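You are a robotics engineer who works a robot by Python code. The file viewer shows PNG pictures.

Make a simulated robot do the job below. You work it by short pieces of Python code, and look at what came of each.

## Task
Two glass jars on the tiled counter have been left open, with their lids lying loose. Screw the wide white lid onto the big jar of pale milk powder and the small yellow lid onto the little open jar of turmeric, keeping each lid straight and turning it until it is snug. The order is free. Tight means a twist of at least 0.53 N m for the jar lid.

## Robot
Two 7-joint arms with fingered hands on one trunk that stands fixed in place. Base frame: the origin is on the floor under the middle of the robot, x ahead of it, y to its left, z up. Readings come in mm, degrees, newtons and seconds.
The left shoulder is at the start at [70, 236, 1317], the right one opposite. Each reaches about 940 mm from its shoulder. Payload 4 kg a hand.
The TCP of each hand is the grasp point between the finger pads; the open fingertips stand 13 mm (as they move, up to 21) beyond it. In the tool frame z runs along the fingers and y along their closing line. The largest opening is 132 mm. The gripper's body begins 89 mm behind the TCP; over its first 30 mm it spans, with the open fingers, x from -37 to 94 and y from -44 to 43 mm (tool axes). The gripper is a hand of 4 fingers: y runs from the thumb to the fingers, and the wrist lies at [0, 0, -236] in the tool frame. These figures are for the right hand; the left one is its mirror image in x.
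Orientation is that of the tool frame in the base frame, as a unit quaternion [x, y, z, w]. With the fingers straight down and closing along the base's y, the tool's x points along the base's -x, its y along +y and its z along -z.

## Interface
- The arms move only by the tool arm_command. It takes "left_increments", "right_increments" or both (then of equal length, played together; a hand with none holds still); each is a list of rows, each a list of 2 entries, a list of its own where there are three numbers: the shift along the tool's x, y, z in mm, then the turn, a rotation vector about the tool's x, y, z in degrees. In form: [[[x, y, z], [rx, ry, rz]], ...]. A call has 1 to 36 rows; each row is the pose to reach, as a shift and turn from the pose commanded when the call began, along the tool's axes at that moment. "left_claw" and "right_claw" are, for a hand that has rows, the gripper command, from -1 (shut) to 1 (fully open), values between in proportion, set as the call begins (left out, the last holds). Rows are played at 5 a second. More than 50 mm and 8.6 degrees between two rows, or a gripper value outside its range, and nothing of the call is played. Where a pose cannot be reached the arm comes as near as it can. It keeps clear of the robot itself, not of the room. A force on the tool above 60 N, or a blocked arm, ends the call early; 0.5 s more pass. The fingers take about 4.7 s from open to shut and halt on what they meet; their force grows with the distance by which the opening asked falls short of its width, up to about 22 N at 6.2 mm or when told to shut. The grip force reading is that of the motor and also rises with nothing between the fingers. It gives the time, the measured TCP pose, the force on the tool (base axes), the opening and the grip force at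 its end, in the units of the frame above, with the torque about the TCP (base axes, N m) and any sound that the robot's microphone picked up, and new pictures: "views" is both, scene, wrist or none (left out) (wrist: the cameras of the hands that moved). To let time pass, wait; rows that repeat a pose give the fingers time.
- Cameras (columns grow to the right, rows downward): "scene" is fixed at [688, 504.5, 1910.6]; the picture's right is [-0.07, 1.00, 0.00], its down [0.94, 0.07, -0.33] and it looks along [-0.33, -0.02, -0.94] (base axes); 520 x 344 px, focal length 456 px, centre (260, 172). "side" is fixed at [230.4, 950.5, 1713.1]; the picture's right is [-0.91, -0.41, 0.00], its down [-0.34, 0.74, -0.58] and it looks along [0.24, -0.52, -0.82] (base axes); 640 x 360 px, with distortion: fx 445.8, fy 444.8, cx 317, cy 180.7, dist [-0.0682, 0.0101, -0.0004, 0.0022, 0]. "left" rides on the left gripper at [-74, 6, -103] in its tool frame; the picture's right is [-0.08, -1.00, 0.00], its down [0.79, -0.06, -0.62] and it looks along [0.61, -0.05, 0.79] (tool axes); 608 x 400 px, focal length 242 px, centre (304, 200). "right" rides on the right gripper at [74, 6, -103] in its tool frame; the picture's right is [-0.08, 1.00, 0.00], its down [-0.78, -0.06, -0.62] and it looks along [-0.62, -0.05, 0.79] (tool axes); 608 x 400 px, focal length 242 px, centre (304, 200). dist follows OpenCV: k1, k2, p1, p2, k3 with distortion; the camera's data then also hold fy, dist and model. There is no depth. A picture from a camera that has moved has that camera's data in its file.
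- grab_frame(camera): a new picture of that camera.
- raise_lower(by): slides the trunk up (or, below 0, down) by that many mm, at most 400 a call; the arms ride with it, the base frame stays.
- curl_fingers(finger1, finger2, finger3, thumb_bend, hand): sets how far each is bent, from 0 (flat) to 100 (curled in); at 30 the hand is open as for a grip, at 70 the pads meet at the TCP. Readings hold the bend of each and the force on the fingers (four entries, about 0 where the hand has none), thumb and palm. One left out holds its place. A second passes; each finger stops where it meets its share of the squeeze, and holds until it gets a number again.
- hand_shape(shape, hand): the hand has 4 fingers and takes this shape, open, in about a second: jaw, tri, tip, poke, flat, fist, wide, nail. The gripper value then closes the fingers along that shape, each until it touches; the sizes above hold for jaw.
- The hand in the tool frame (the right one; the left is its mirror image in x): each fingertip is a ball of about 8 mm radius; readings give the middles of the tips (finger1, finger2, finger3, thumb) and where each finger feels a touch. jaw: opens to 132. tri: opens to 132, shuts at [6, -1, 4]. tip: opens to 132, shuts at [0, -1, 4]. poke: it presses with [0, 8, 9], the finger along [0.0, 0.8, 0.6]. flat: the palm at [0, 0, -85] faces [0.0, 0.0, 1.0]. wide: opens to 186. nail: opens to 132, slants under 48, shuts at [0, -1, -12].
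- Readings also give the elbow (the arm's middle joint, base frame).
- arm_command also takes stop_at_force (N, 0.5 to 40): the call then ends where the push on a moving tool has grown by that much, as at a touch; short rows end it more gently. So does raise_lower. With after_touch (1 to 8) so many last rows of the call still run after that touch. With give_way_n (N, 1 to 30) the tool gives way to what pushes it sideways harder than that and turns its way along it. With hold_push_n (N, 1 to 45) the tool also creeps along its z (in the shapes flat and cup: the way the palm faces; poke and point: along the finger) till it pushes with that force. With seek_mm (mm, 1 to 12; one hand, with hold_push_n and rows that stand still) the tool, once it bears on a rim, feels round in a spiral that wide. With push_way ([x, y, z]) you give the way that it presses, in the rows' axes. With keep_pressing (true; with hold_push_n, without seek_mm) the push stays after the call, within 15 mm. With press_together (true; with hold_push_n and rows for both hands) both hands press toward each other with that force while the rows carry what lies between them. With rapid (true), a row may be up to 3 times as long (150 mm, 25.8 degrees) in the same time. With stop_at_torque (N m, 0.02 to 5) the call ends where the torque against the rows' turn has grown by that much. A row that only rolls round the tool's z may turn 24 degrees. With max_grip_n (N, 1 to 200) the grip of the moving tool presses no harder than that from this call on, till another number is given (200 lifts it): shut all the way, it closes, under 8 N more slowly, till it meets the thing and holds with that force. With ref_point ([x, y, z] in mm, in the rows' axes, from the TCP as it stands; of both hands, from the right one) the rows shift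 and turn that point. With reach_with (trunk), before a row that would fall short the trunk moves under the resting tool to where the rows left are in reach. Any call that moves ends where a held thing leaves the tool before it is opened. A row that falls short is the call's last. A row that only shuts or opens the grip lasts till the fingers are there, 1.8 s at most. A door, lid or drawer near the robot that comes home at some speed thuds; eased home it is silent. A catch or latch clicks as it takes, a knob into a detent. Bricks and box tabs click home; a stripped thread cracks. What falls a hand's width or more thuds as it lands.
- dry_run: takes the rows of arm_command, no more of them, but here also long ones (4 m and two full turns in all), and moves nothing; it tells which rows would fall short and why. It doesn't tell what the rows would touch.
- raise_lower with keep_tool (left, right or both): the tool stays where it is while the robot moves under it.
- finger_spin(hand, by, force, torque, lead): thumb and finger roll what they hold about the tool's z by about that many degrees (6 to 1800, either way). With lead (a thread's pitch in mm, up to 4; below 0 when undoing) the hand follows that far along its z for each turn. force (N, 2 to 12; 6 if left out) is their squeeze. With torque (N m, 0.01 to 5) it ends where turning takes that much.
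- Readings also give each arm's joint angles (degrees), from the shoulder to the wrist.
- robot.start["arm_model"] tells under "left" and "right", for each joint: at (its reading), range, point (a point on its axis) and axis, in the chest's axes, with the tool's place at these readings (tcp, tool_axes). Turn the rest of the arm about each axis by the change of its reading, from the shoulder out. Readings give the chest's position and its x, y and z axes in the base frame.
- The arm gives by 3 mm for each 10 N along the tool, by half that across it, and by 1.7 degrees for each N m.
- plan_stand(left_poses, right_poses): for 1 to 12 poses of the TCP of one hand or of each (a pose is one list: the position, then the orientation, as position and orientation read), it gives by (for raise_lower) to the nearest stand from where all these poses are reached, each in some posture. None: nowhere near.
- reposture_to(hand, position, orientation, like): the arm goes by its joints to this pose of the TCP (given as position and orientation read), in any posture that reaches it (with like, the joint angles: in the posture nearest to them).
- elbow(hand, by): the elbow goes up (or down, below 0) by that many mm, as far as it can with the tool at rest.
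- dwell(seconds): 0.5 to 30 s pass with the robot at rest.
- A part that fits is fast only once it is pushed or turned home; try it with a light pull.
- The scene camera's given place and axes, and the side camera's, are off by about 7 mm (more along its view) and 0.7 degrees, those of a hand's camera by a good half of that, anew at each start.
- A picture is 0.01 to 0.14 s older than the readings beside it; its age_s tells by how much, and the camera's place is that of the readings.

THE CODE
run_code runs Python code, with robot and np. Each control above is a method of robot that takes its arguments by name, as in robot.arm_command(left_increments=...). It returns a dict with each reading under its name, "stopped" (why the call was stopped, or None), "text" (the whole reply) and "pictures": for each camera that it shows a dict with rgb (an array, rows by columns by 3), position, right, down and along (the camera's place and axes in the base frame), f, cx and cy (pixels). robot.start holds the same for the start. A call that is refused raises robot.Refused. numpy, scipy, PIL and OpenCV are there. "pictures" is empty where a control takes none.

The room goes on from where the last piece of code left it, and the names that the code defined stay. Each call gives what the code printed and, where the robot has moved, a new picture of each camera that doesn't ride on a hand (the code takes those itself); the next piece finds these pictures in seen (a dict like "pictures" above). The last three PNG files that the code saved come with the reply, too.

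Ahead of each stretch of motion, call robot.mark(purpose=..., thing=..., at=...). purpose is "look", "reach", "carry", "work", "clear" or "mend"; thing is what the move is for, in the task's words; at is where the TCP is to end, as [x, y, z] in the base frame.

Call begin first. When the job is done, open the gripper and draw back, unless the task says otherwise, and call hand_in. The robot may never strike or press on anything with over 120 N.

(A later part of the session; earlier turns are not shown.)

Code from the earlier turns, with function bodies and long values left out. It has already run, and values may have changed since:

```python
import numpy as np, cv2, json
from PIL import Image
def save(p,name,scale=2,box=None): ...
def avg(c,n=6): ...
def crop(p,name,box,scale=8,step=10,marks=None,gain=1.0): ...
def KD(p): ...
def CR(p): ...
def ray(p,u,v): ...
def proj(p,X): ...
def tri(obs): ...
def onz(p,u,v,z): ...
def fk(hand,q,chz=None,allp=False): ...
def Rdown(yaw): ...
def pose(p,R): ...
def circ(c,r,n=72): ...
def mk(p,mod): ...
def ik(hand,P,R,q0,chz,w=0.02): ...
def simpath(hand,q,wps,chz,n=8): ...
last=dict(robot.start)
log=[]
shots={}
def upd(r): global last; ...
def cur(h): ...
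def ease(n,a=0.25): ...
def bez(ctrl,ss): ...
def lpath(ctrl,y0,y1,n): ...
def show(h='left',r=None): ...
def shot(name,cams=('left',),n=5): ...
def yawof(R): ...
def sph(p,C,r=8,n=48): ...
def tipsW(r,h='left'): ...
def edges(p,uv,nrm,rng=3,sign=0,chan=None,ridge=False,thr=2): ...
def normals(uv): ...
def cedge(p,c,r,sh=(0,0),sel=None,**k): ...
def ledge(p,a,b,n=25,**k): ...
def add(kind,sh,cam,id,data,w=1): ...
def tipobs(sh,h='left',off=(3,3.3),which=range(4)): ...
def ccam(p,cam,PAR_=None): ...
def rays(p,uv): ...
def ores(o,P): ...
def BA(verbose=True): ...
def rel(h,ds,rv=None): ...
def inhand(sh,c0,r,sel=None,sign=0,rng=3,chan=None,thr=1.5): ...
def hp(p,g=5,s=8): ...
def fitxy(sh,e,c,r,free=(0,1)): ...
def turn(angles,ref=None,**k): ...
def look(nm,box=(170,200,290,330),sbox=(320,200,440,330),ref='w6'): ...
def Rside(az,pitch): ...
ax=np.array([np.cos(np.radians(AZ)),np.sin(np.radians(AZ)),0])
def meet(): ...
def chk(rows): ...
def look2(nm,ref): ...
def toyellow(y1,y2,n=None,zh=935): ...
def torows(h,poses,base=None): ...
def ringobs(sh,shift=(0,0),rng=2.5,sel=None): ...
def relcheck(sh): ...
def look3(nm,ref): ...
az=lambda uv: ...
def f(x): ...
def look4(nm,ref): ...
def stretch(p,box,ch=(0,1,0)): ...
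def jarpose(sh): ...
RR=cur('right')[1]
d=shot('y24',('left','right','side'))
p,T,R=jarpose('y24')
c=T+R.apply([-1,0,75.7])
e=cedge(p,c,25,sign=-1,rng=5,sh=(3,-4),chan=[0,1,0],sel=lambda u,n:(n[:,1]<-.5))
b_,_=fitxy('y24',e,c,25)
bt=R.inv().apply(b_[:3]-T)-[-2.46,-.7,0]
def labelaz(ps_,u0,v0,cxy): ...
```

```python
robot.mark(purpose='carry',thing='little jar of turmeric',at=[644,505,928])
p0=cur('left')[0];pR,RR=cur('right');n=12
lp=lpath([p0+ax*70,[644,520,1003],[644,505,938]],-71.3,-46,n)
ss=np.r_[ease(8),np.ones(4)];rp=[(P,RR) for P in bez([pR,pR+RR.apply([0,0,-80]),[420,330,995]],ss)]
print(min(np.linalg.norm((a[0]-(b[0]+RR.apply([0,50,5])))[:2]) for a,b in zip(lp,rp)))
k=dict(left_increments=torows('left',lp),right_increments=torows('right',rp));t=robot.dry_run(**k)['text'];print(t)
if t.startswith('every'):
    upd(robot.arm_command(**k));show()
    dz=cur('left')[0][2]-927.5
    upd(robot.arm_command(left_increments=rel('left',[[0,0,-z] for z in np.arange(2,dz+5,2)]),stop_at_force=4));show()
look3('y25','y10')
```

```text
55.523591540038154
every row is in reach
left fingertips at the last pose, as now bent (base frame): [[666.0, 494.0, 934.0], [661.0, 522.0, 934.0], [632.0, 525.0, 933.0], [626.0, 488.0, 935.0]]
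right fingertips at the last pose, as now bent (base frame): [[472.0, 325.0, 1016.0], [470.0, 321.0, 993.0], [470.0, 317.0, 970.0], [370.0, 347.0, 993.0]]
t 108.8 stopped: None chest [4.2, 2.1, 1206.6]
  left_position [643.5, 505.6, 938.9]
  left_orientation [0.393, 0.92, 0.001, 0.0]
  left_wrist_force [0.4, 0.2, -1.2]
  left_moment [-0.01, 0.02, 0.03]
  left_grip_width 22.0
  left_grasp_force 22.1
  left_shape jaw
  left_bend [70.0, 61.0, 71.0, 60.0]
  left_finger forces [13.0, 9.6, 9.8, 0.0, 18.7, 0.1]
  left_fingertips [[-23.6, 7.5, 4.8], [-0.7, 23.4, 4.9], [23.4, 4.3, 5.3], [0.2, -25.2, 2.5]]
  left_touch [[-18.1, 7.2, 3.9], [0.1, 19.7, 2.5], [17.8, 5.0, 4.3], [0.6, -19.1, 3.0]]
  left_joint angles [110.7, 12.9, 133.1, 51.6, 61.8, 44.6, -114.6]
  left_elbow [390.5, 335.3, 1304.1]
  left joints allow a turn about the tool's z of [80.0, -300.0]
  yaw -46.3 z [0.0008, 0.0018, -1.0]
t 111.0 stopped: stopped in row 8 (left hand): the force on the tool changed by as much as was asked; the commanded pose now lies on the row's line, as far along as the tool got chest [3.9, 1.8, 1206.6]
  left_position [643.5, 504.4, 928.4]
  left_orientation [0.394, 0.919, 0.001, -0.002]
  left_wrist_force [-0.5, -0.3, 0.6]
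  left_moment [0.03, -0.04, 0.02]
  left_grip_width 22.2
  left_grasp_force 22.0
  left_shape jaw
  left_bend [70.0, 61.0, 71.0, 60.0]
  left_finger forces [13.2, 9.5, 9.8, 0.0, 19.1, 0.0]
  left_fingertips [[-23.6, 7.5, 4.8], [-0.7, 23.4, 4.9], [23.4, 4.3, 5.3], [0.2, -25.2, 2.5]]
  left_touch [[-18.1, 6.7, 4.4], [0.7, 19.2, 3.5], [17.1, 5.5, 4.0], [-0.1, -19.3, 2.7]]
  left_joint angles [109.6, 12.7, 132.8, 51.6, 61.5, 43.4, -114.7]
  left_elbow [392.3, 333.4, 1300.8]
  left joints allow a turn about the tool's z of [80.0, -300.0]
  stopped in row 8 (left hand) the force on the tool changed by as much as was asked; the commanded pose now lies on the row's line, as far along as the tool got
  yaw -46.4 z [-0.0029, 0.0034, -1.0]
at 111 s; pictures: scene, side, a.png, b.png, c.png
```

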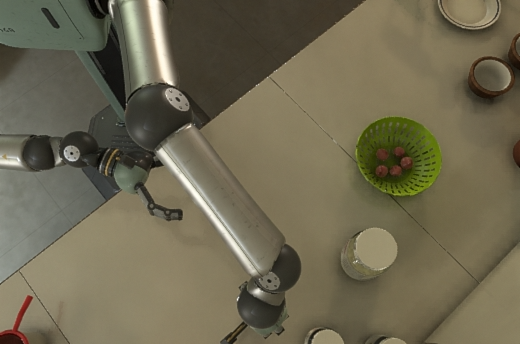

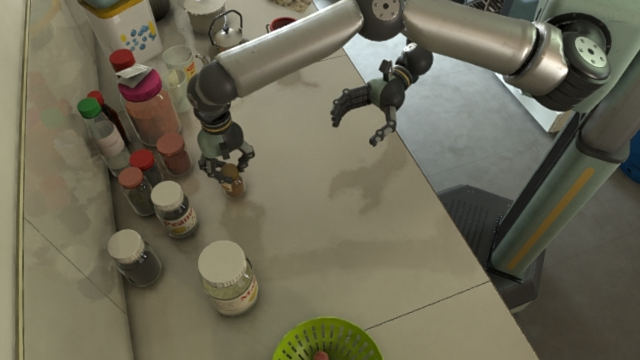

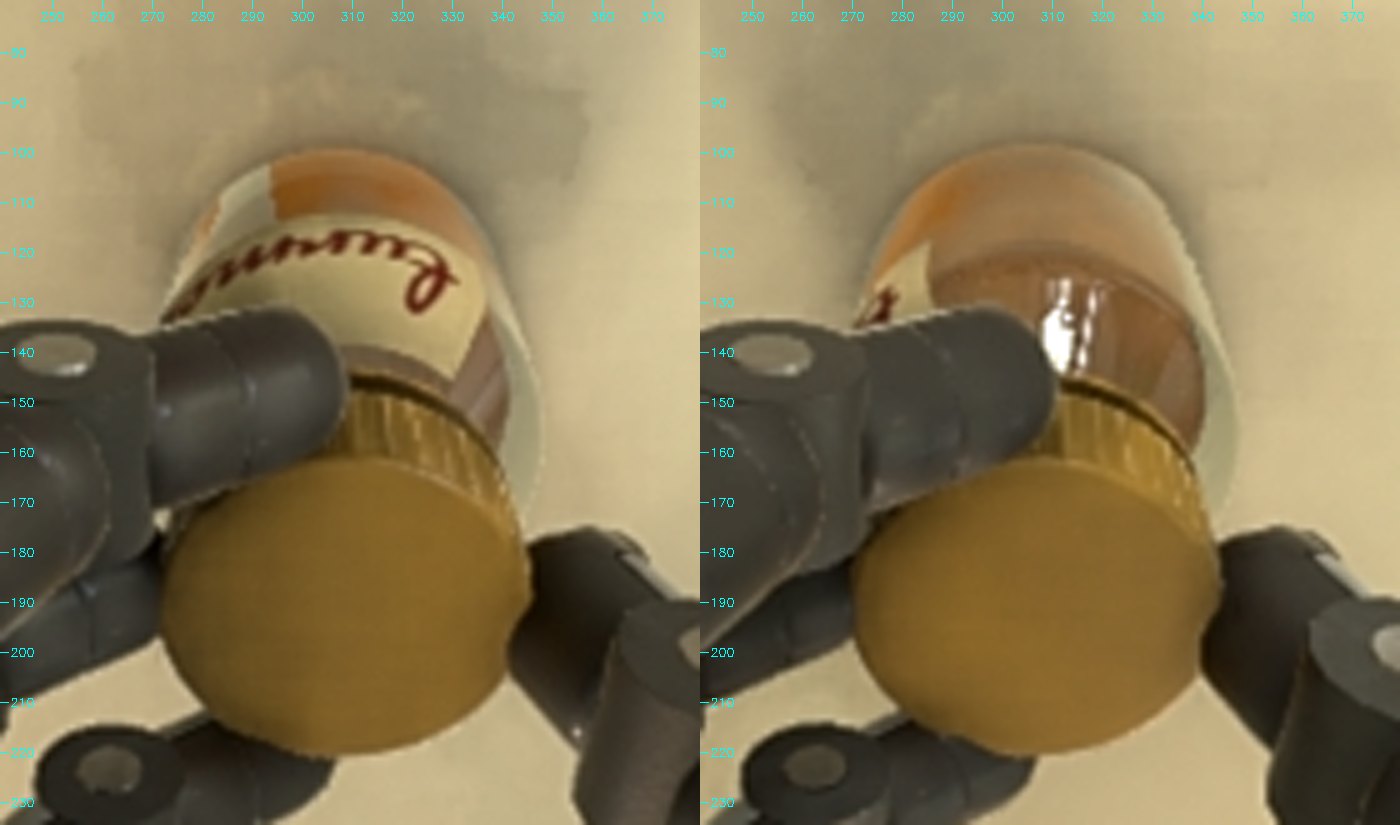

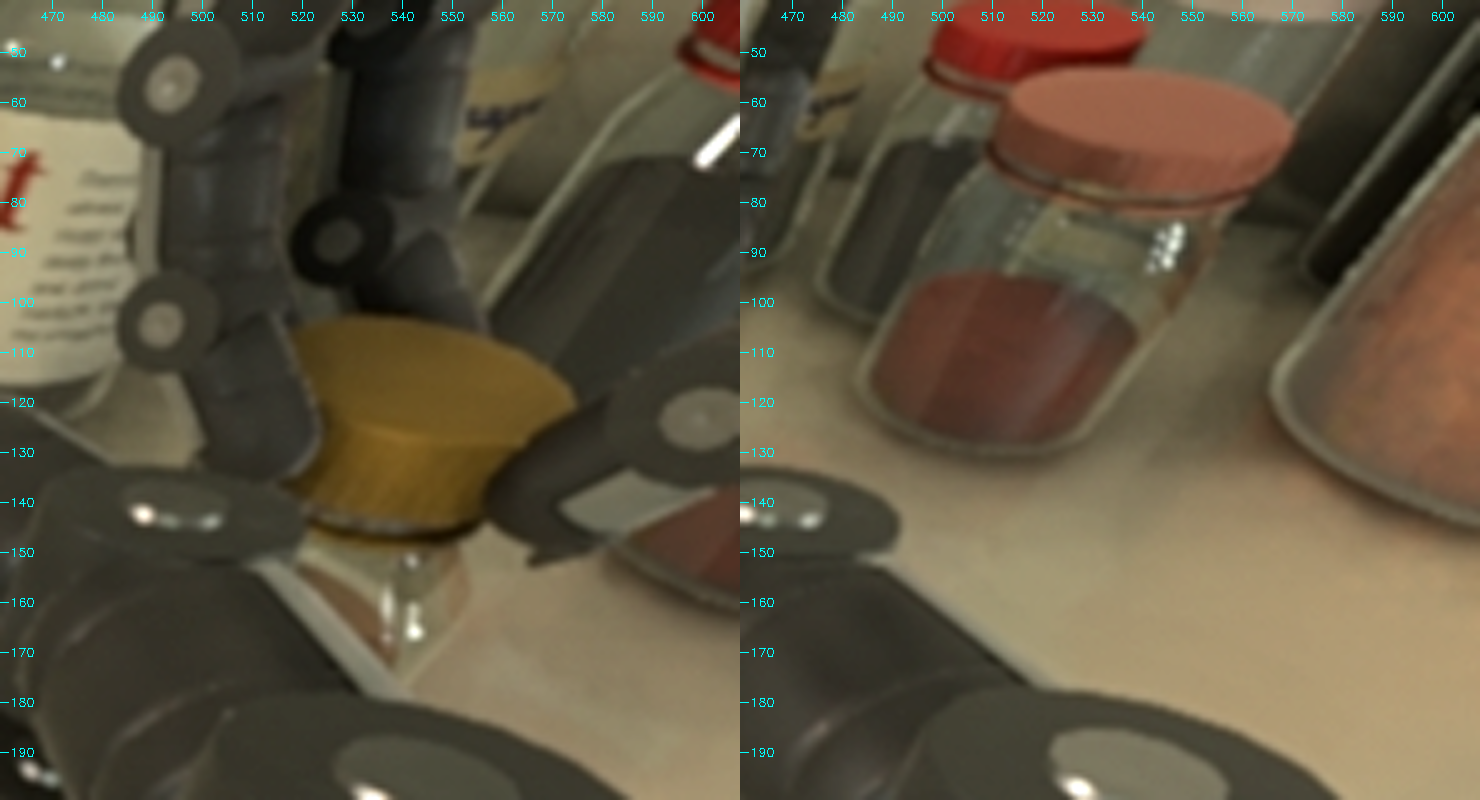

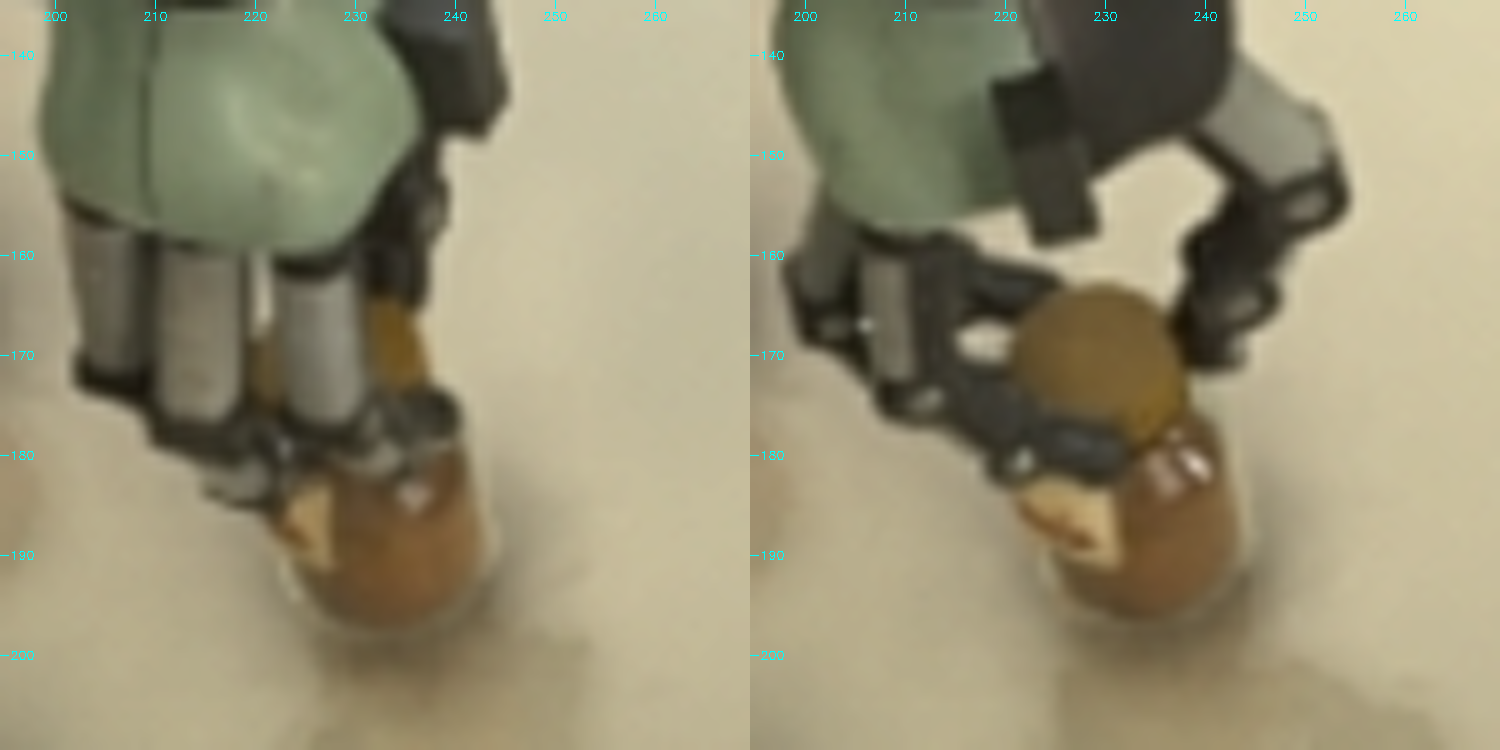

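```python
robot.mark(purpose='clear',thing='little jar of turmeric',at=[510,490,1090])
upd(robot.arm_command(left_increments=[[[0,0,0],[0,0,0]]],left_claw=0.0));show()
assert last['left_grip_width']>55 and max(last['left_finger forces'])<1
p0=cur('left')[0]
rows=torows('left',lpath([p0+[0,0,120],[510,490,1090]],-46.4,-46.4,9));t=robot.dry_run(left_increments=rows)['text'];print(t)
if t.startswith('every'): upd(robot.arm_command(left_increments=rows,left_claw=0.5));show()
d=shot('end',('left','right','scene','side'))
Image.fromarray(np.vstack([crop(shots[k]['side'],None,(60,0,420,360),2,gain=1.3,step=40) for k in('start','end')])).save('a.png')
crop(d['right'],'b.png',(150,0,608,260),3,gain=1.6,step=20)
Image.fromarray(np.hstack([crop(shots[k]['scene'],None,(230,100,460,344),3.5,gain=1.3,step=20) for k in('start','end')])).save('c.png')
print([r['t'] for r in log if any(w in r['text'] for w in('sound','crack','thud'))])
```

```text
t 113.3 stopped: None chest [4.0, 1.9, 1206.6]
  left_position [642.5, 505.4, 926.5]
  left_orientation [0.394, 0.919, 0.001, -0.002]
  left_wrist_force [0.2, -1.0, -0.1]
  left_mean force [0.06, -0.18, 0.6]
  left_moment [0.01, -0.02, -0.03]
  left_grip_width 67.4
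  left_grasp_force 0.1
  left_shape jaw
  left_bend [50.0, 49.0, 50.0, 50.0]
  left_finger forces [0.1, 0.0, 0.0, 0.0, 0.0, 0.1]
  left_fingertips [[-22.8, 40.6, 5.0], [0.3, 42.6, 5.3], [22.6, 40.2, 6.1], [-0.7, -43.5, 3.8]]
  left_joint angles [109.6, 12.7, 132.7, 51.6, 61.5, 43.4, -114.7]
  left_elbow [391.1, 335.8, 1299.6]
  left joints allow a turn about the tool's z of [80.0, -300.0]
  yaw -46.4 z [-0.0029, 0.0034, -1.0]
every row is in reach
left fingertips at the last pose, as now bent (base frame): [[557.0, 500.0, 1086.0], [542.0, 518.0, 1086.0], [525.0, 534.0, 1086.0], [480.0, 459.0, 1087.0]]
t 115.6 stopped: None chest [3.7, 1.7, 1206.2]
  left_position [512.2, 488.2, 1088.4]
  left_orientation [0.394, 0.919, 0.001, -0.002]
  left_wrist_force [0.1, 1.0, 0.1]
  left_moment [-0.03, 0.03, 0.0]
  left_grip_width 95.7
  left_grasp_force 0.1
  left_shape jaw
  left_bend [40.0, 40.0, 40.0, 41.0]
  left_finger forces [0.0, 0.1, 0.0, 0.0, 0.0, 0.1]
  left_fingertips [[-22.8, 57.4, 4.9], [0.8, 57.6, 6.7], [23.5, 57.2, 4.7], [0.5, -58.7, 4.4]]
  left_joint angles [133.1, -3.9, 115.0, 89.0, 69.1, 43.2, -130.1]
  left_elbow [336.2, 242.3, 1435.9]
  left joints allow a turn about the tool's z of [40.0, -330.0]
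  yaw -46.4 z [-0.0029, 0.0034, -1.0]
[]
at 116 s; pictures: scene, side, a.png, b.png, c.png
```

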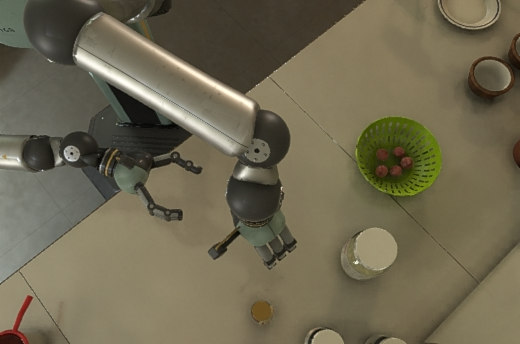

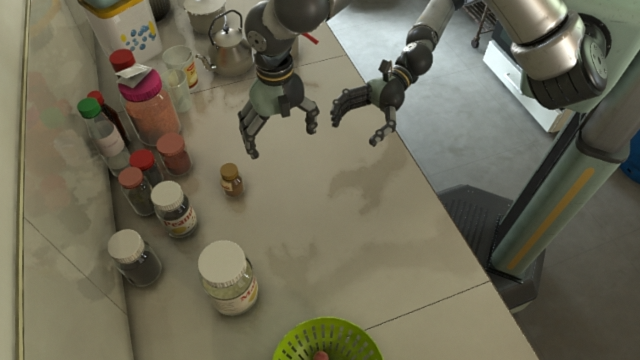

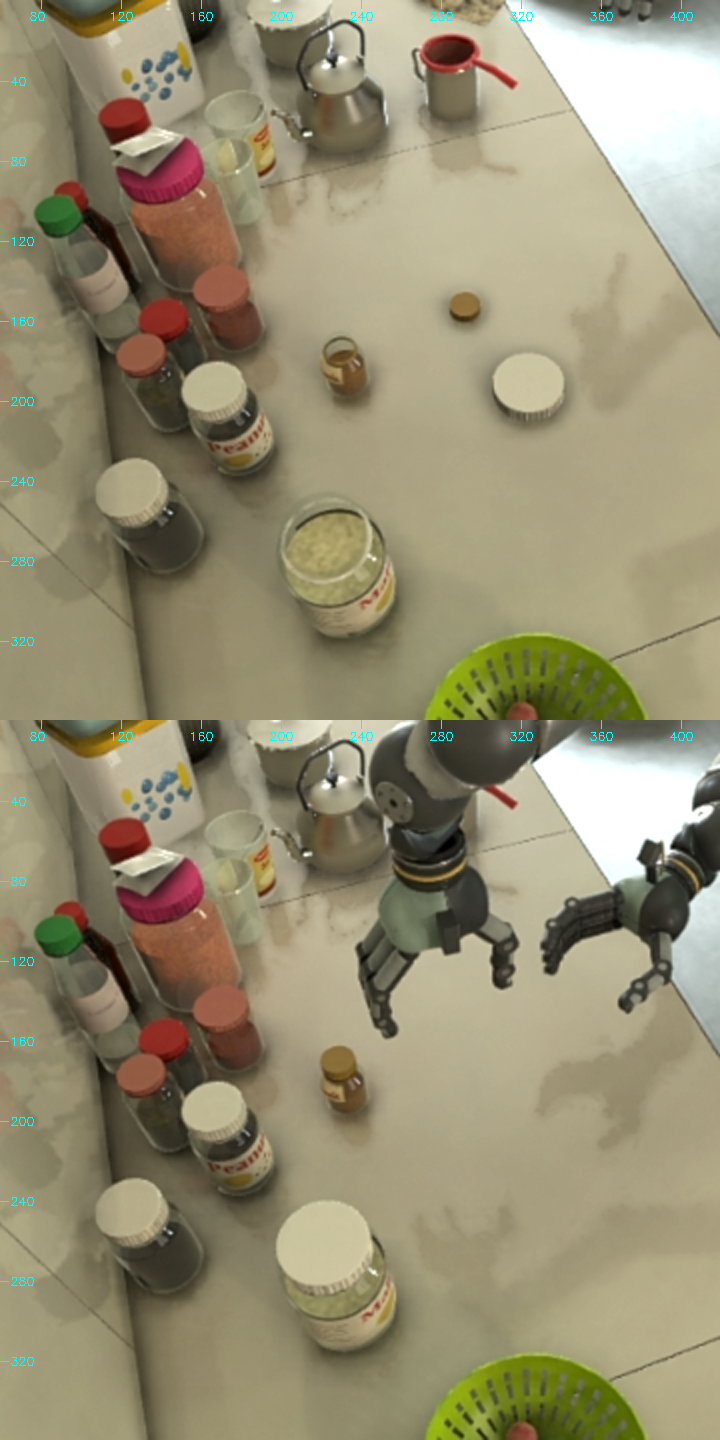

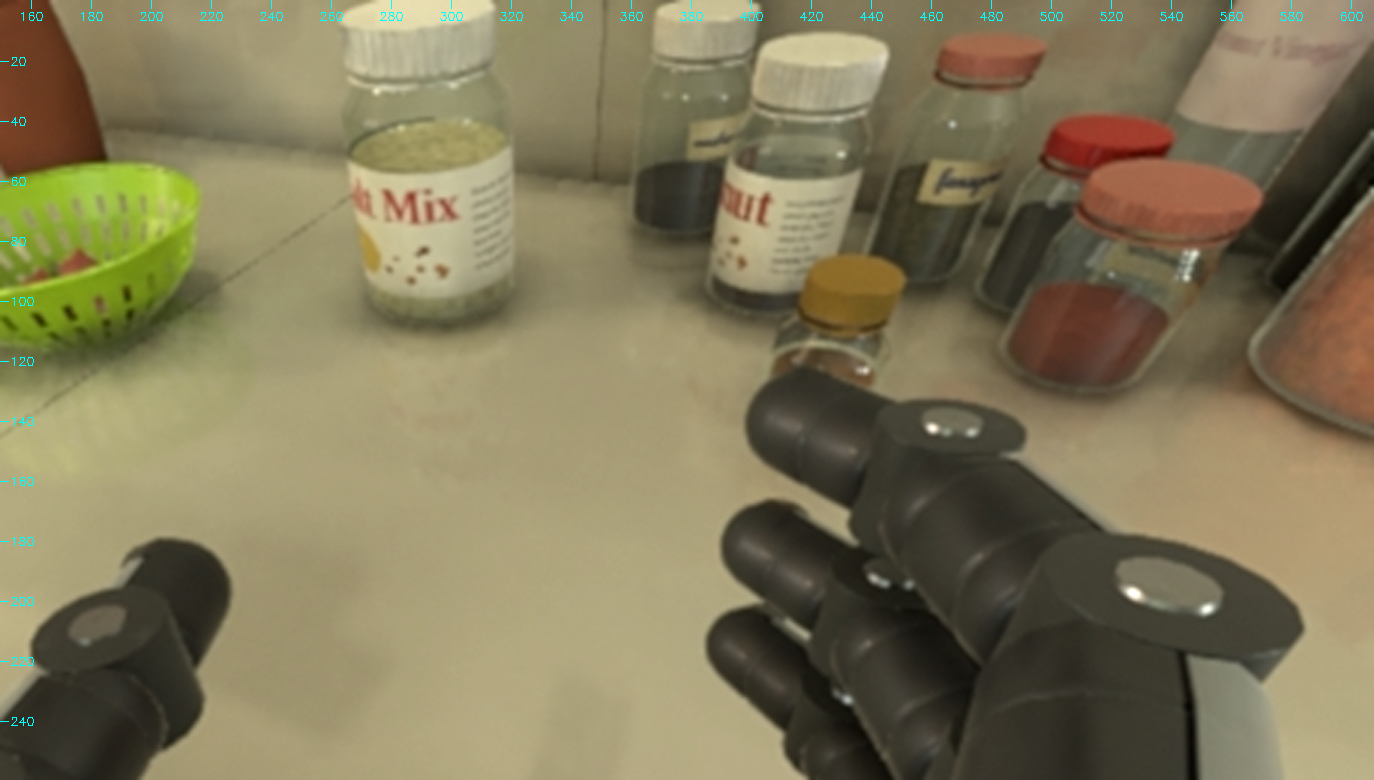

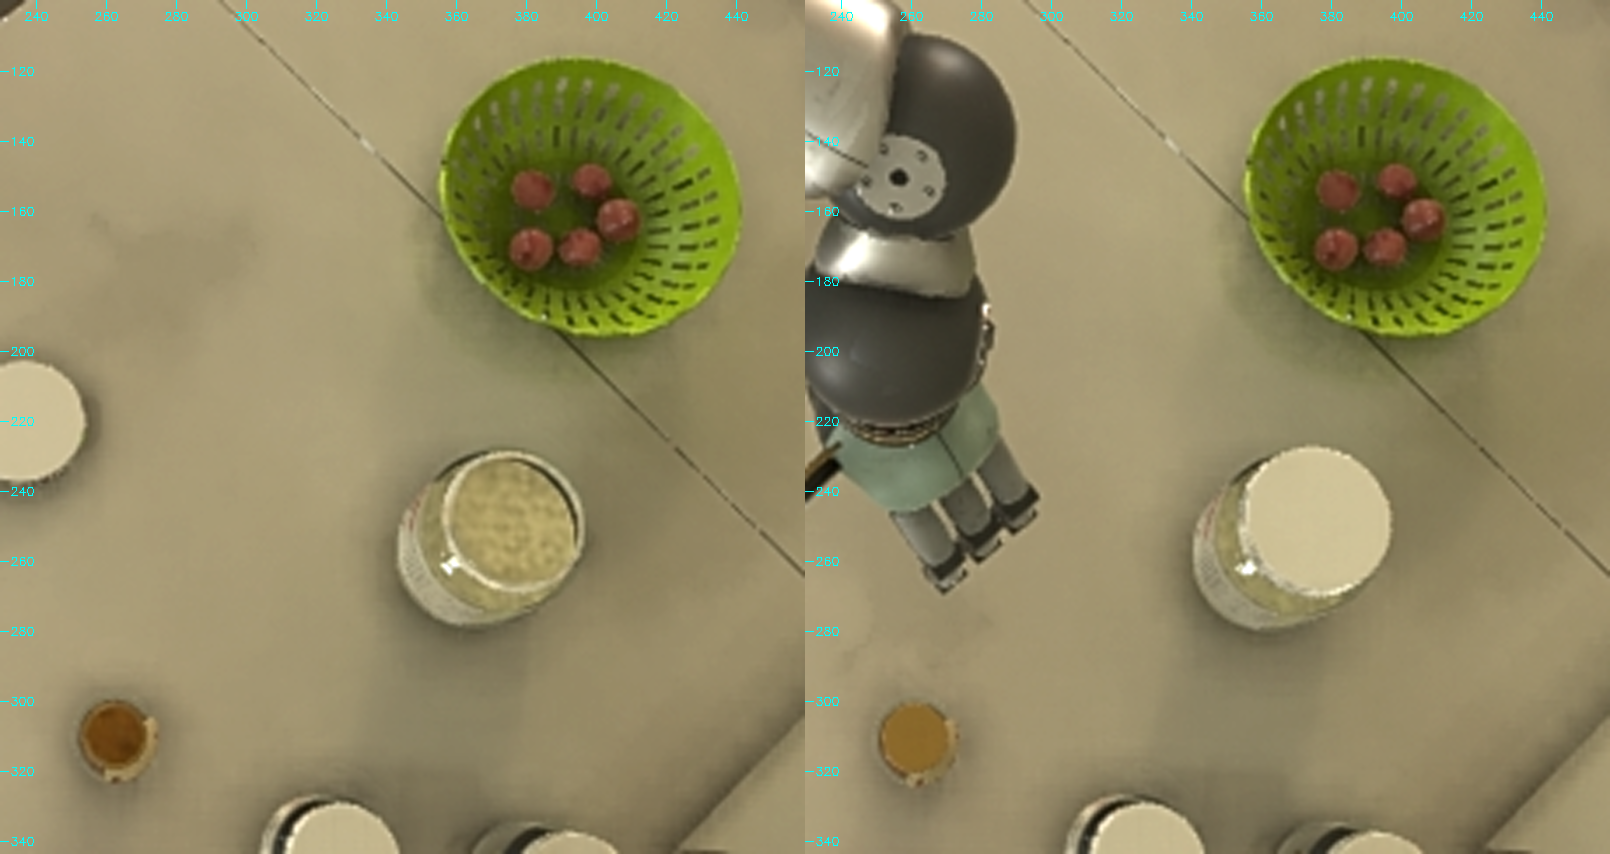

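Request:
hand_in()

```text
Handed in.
```

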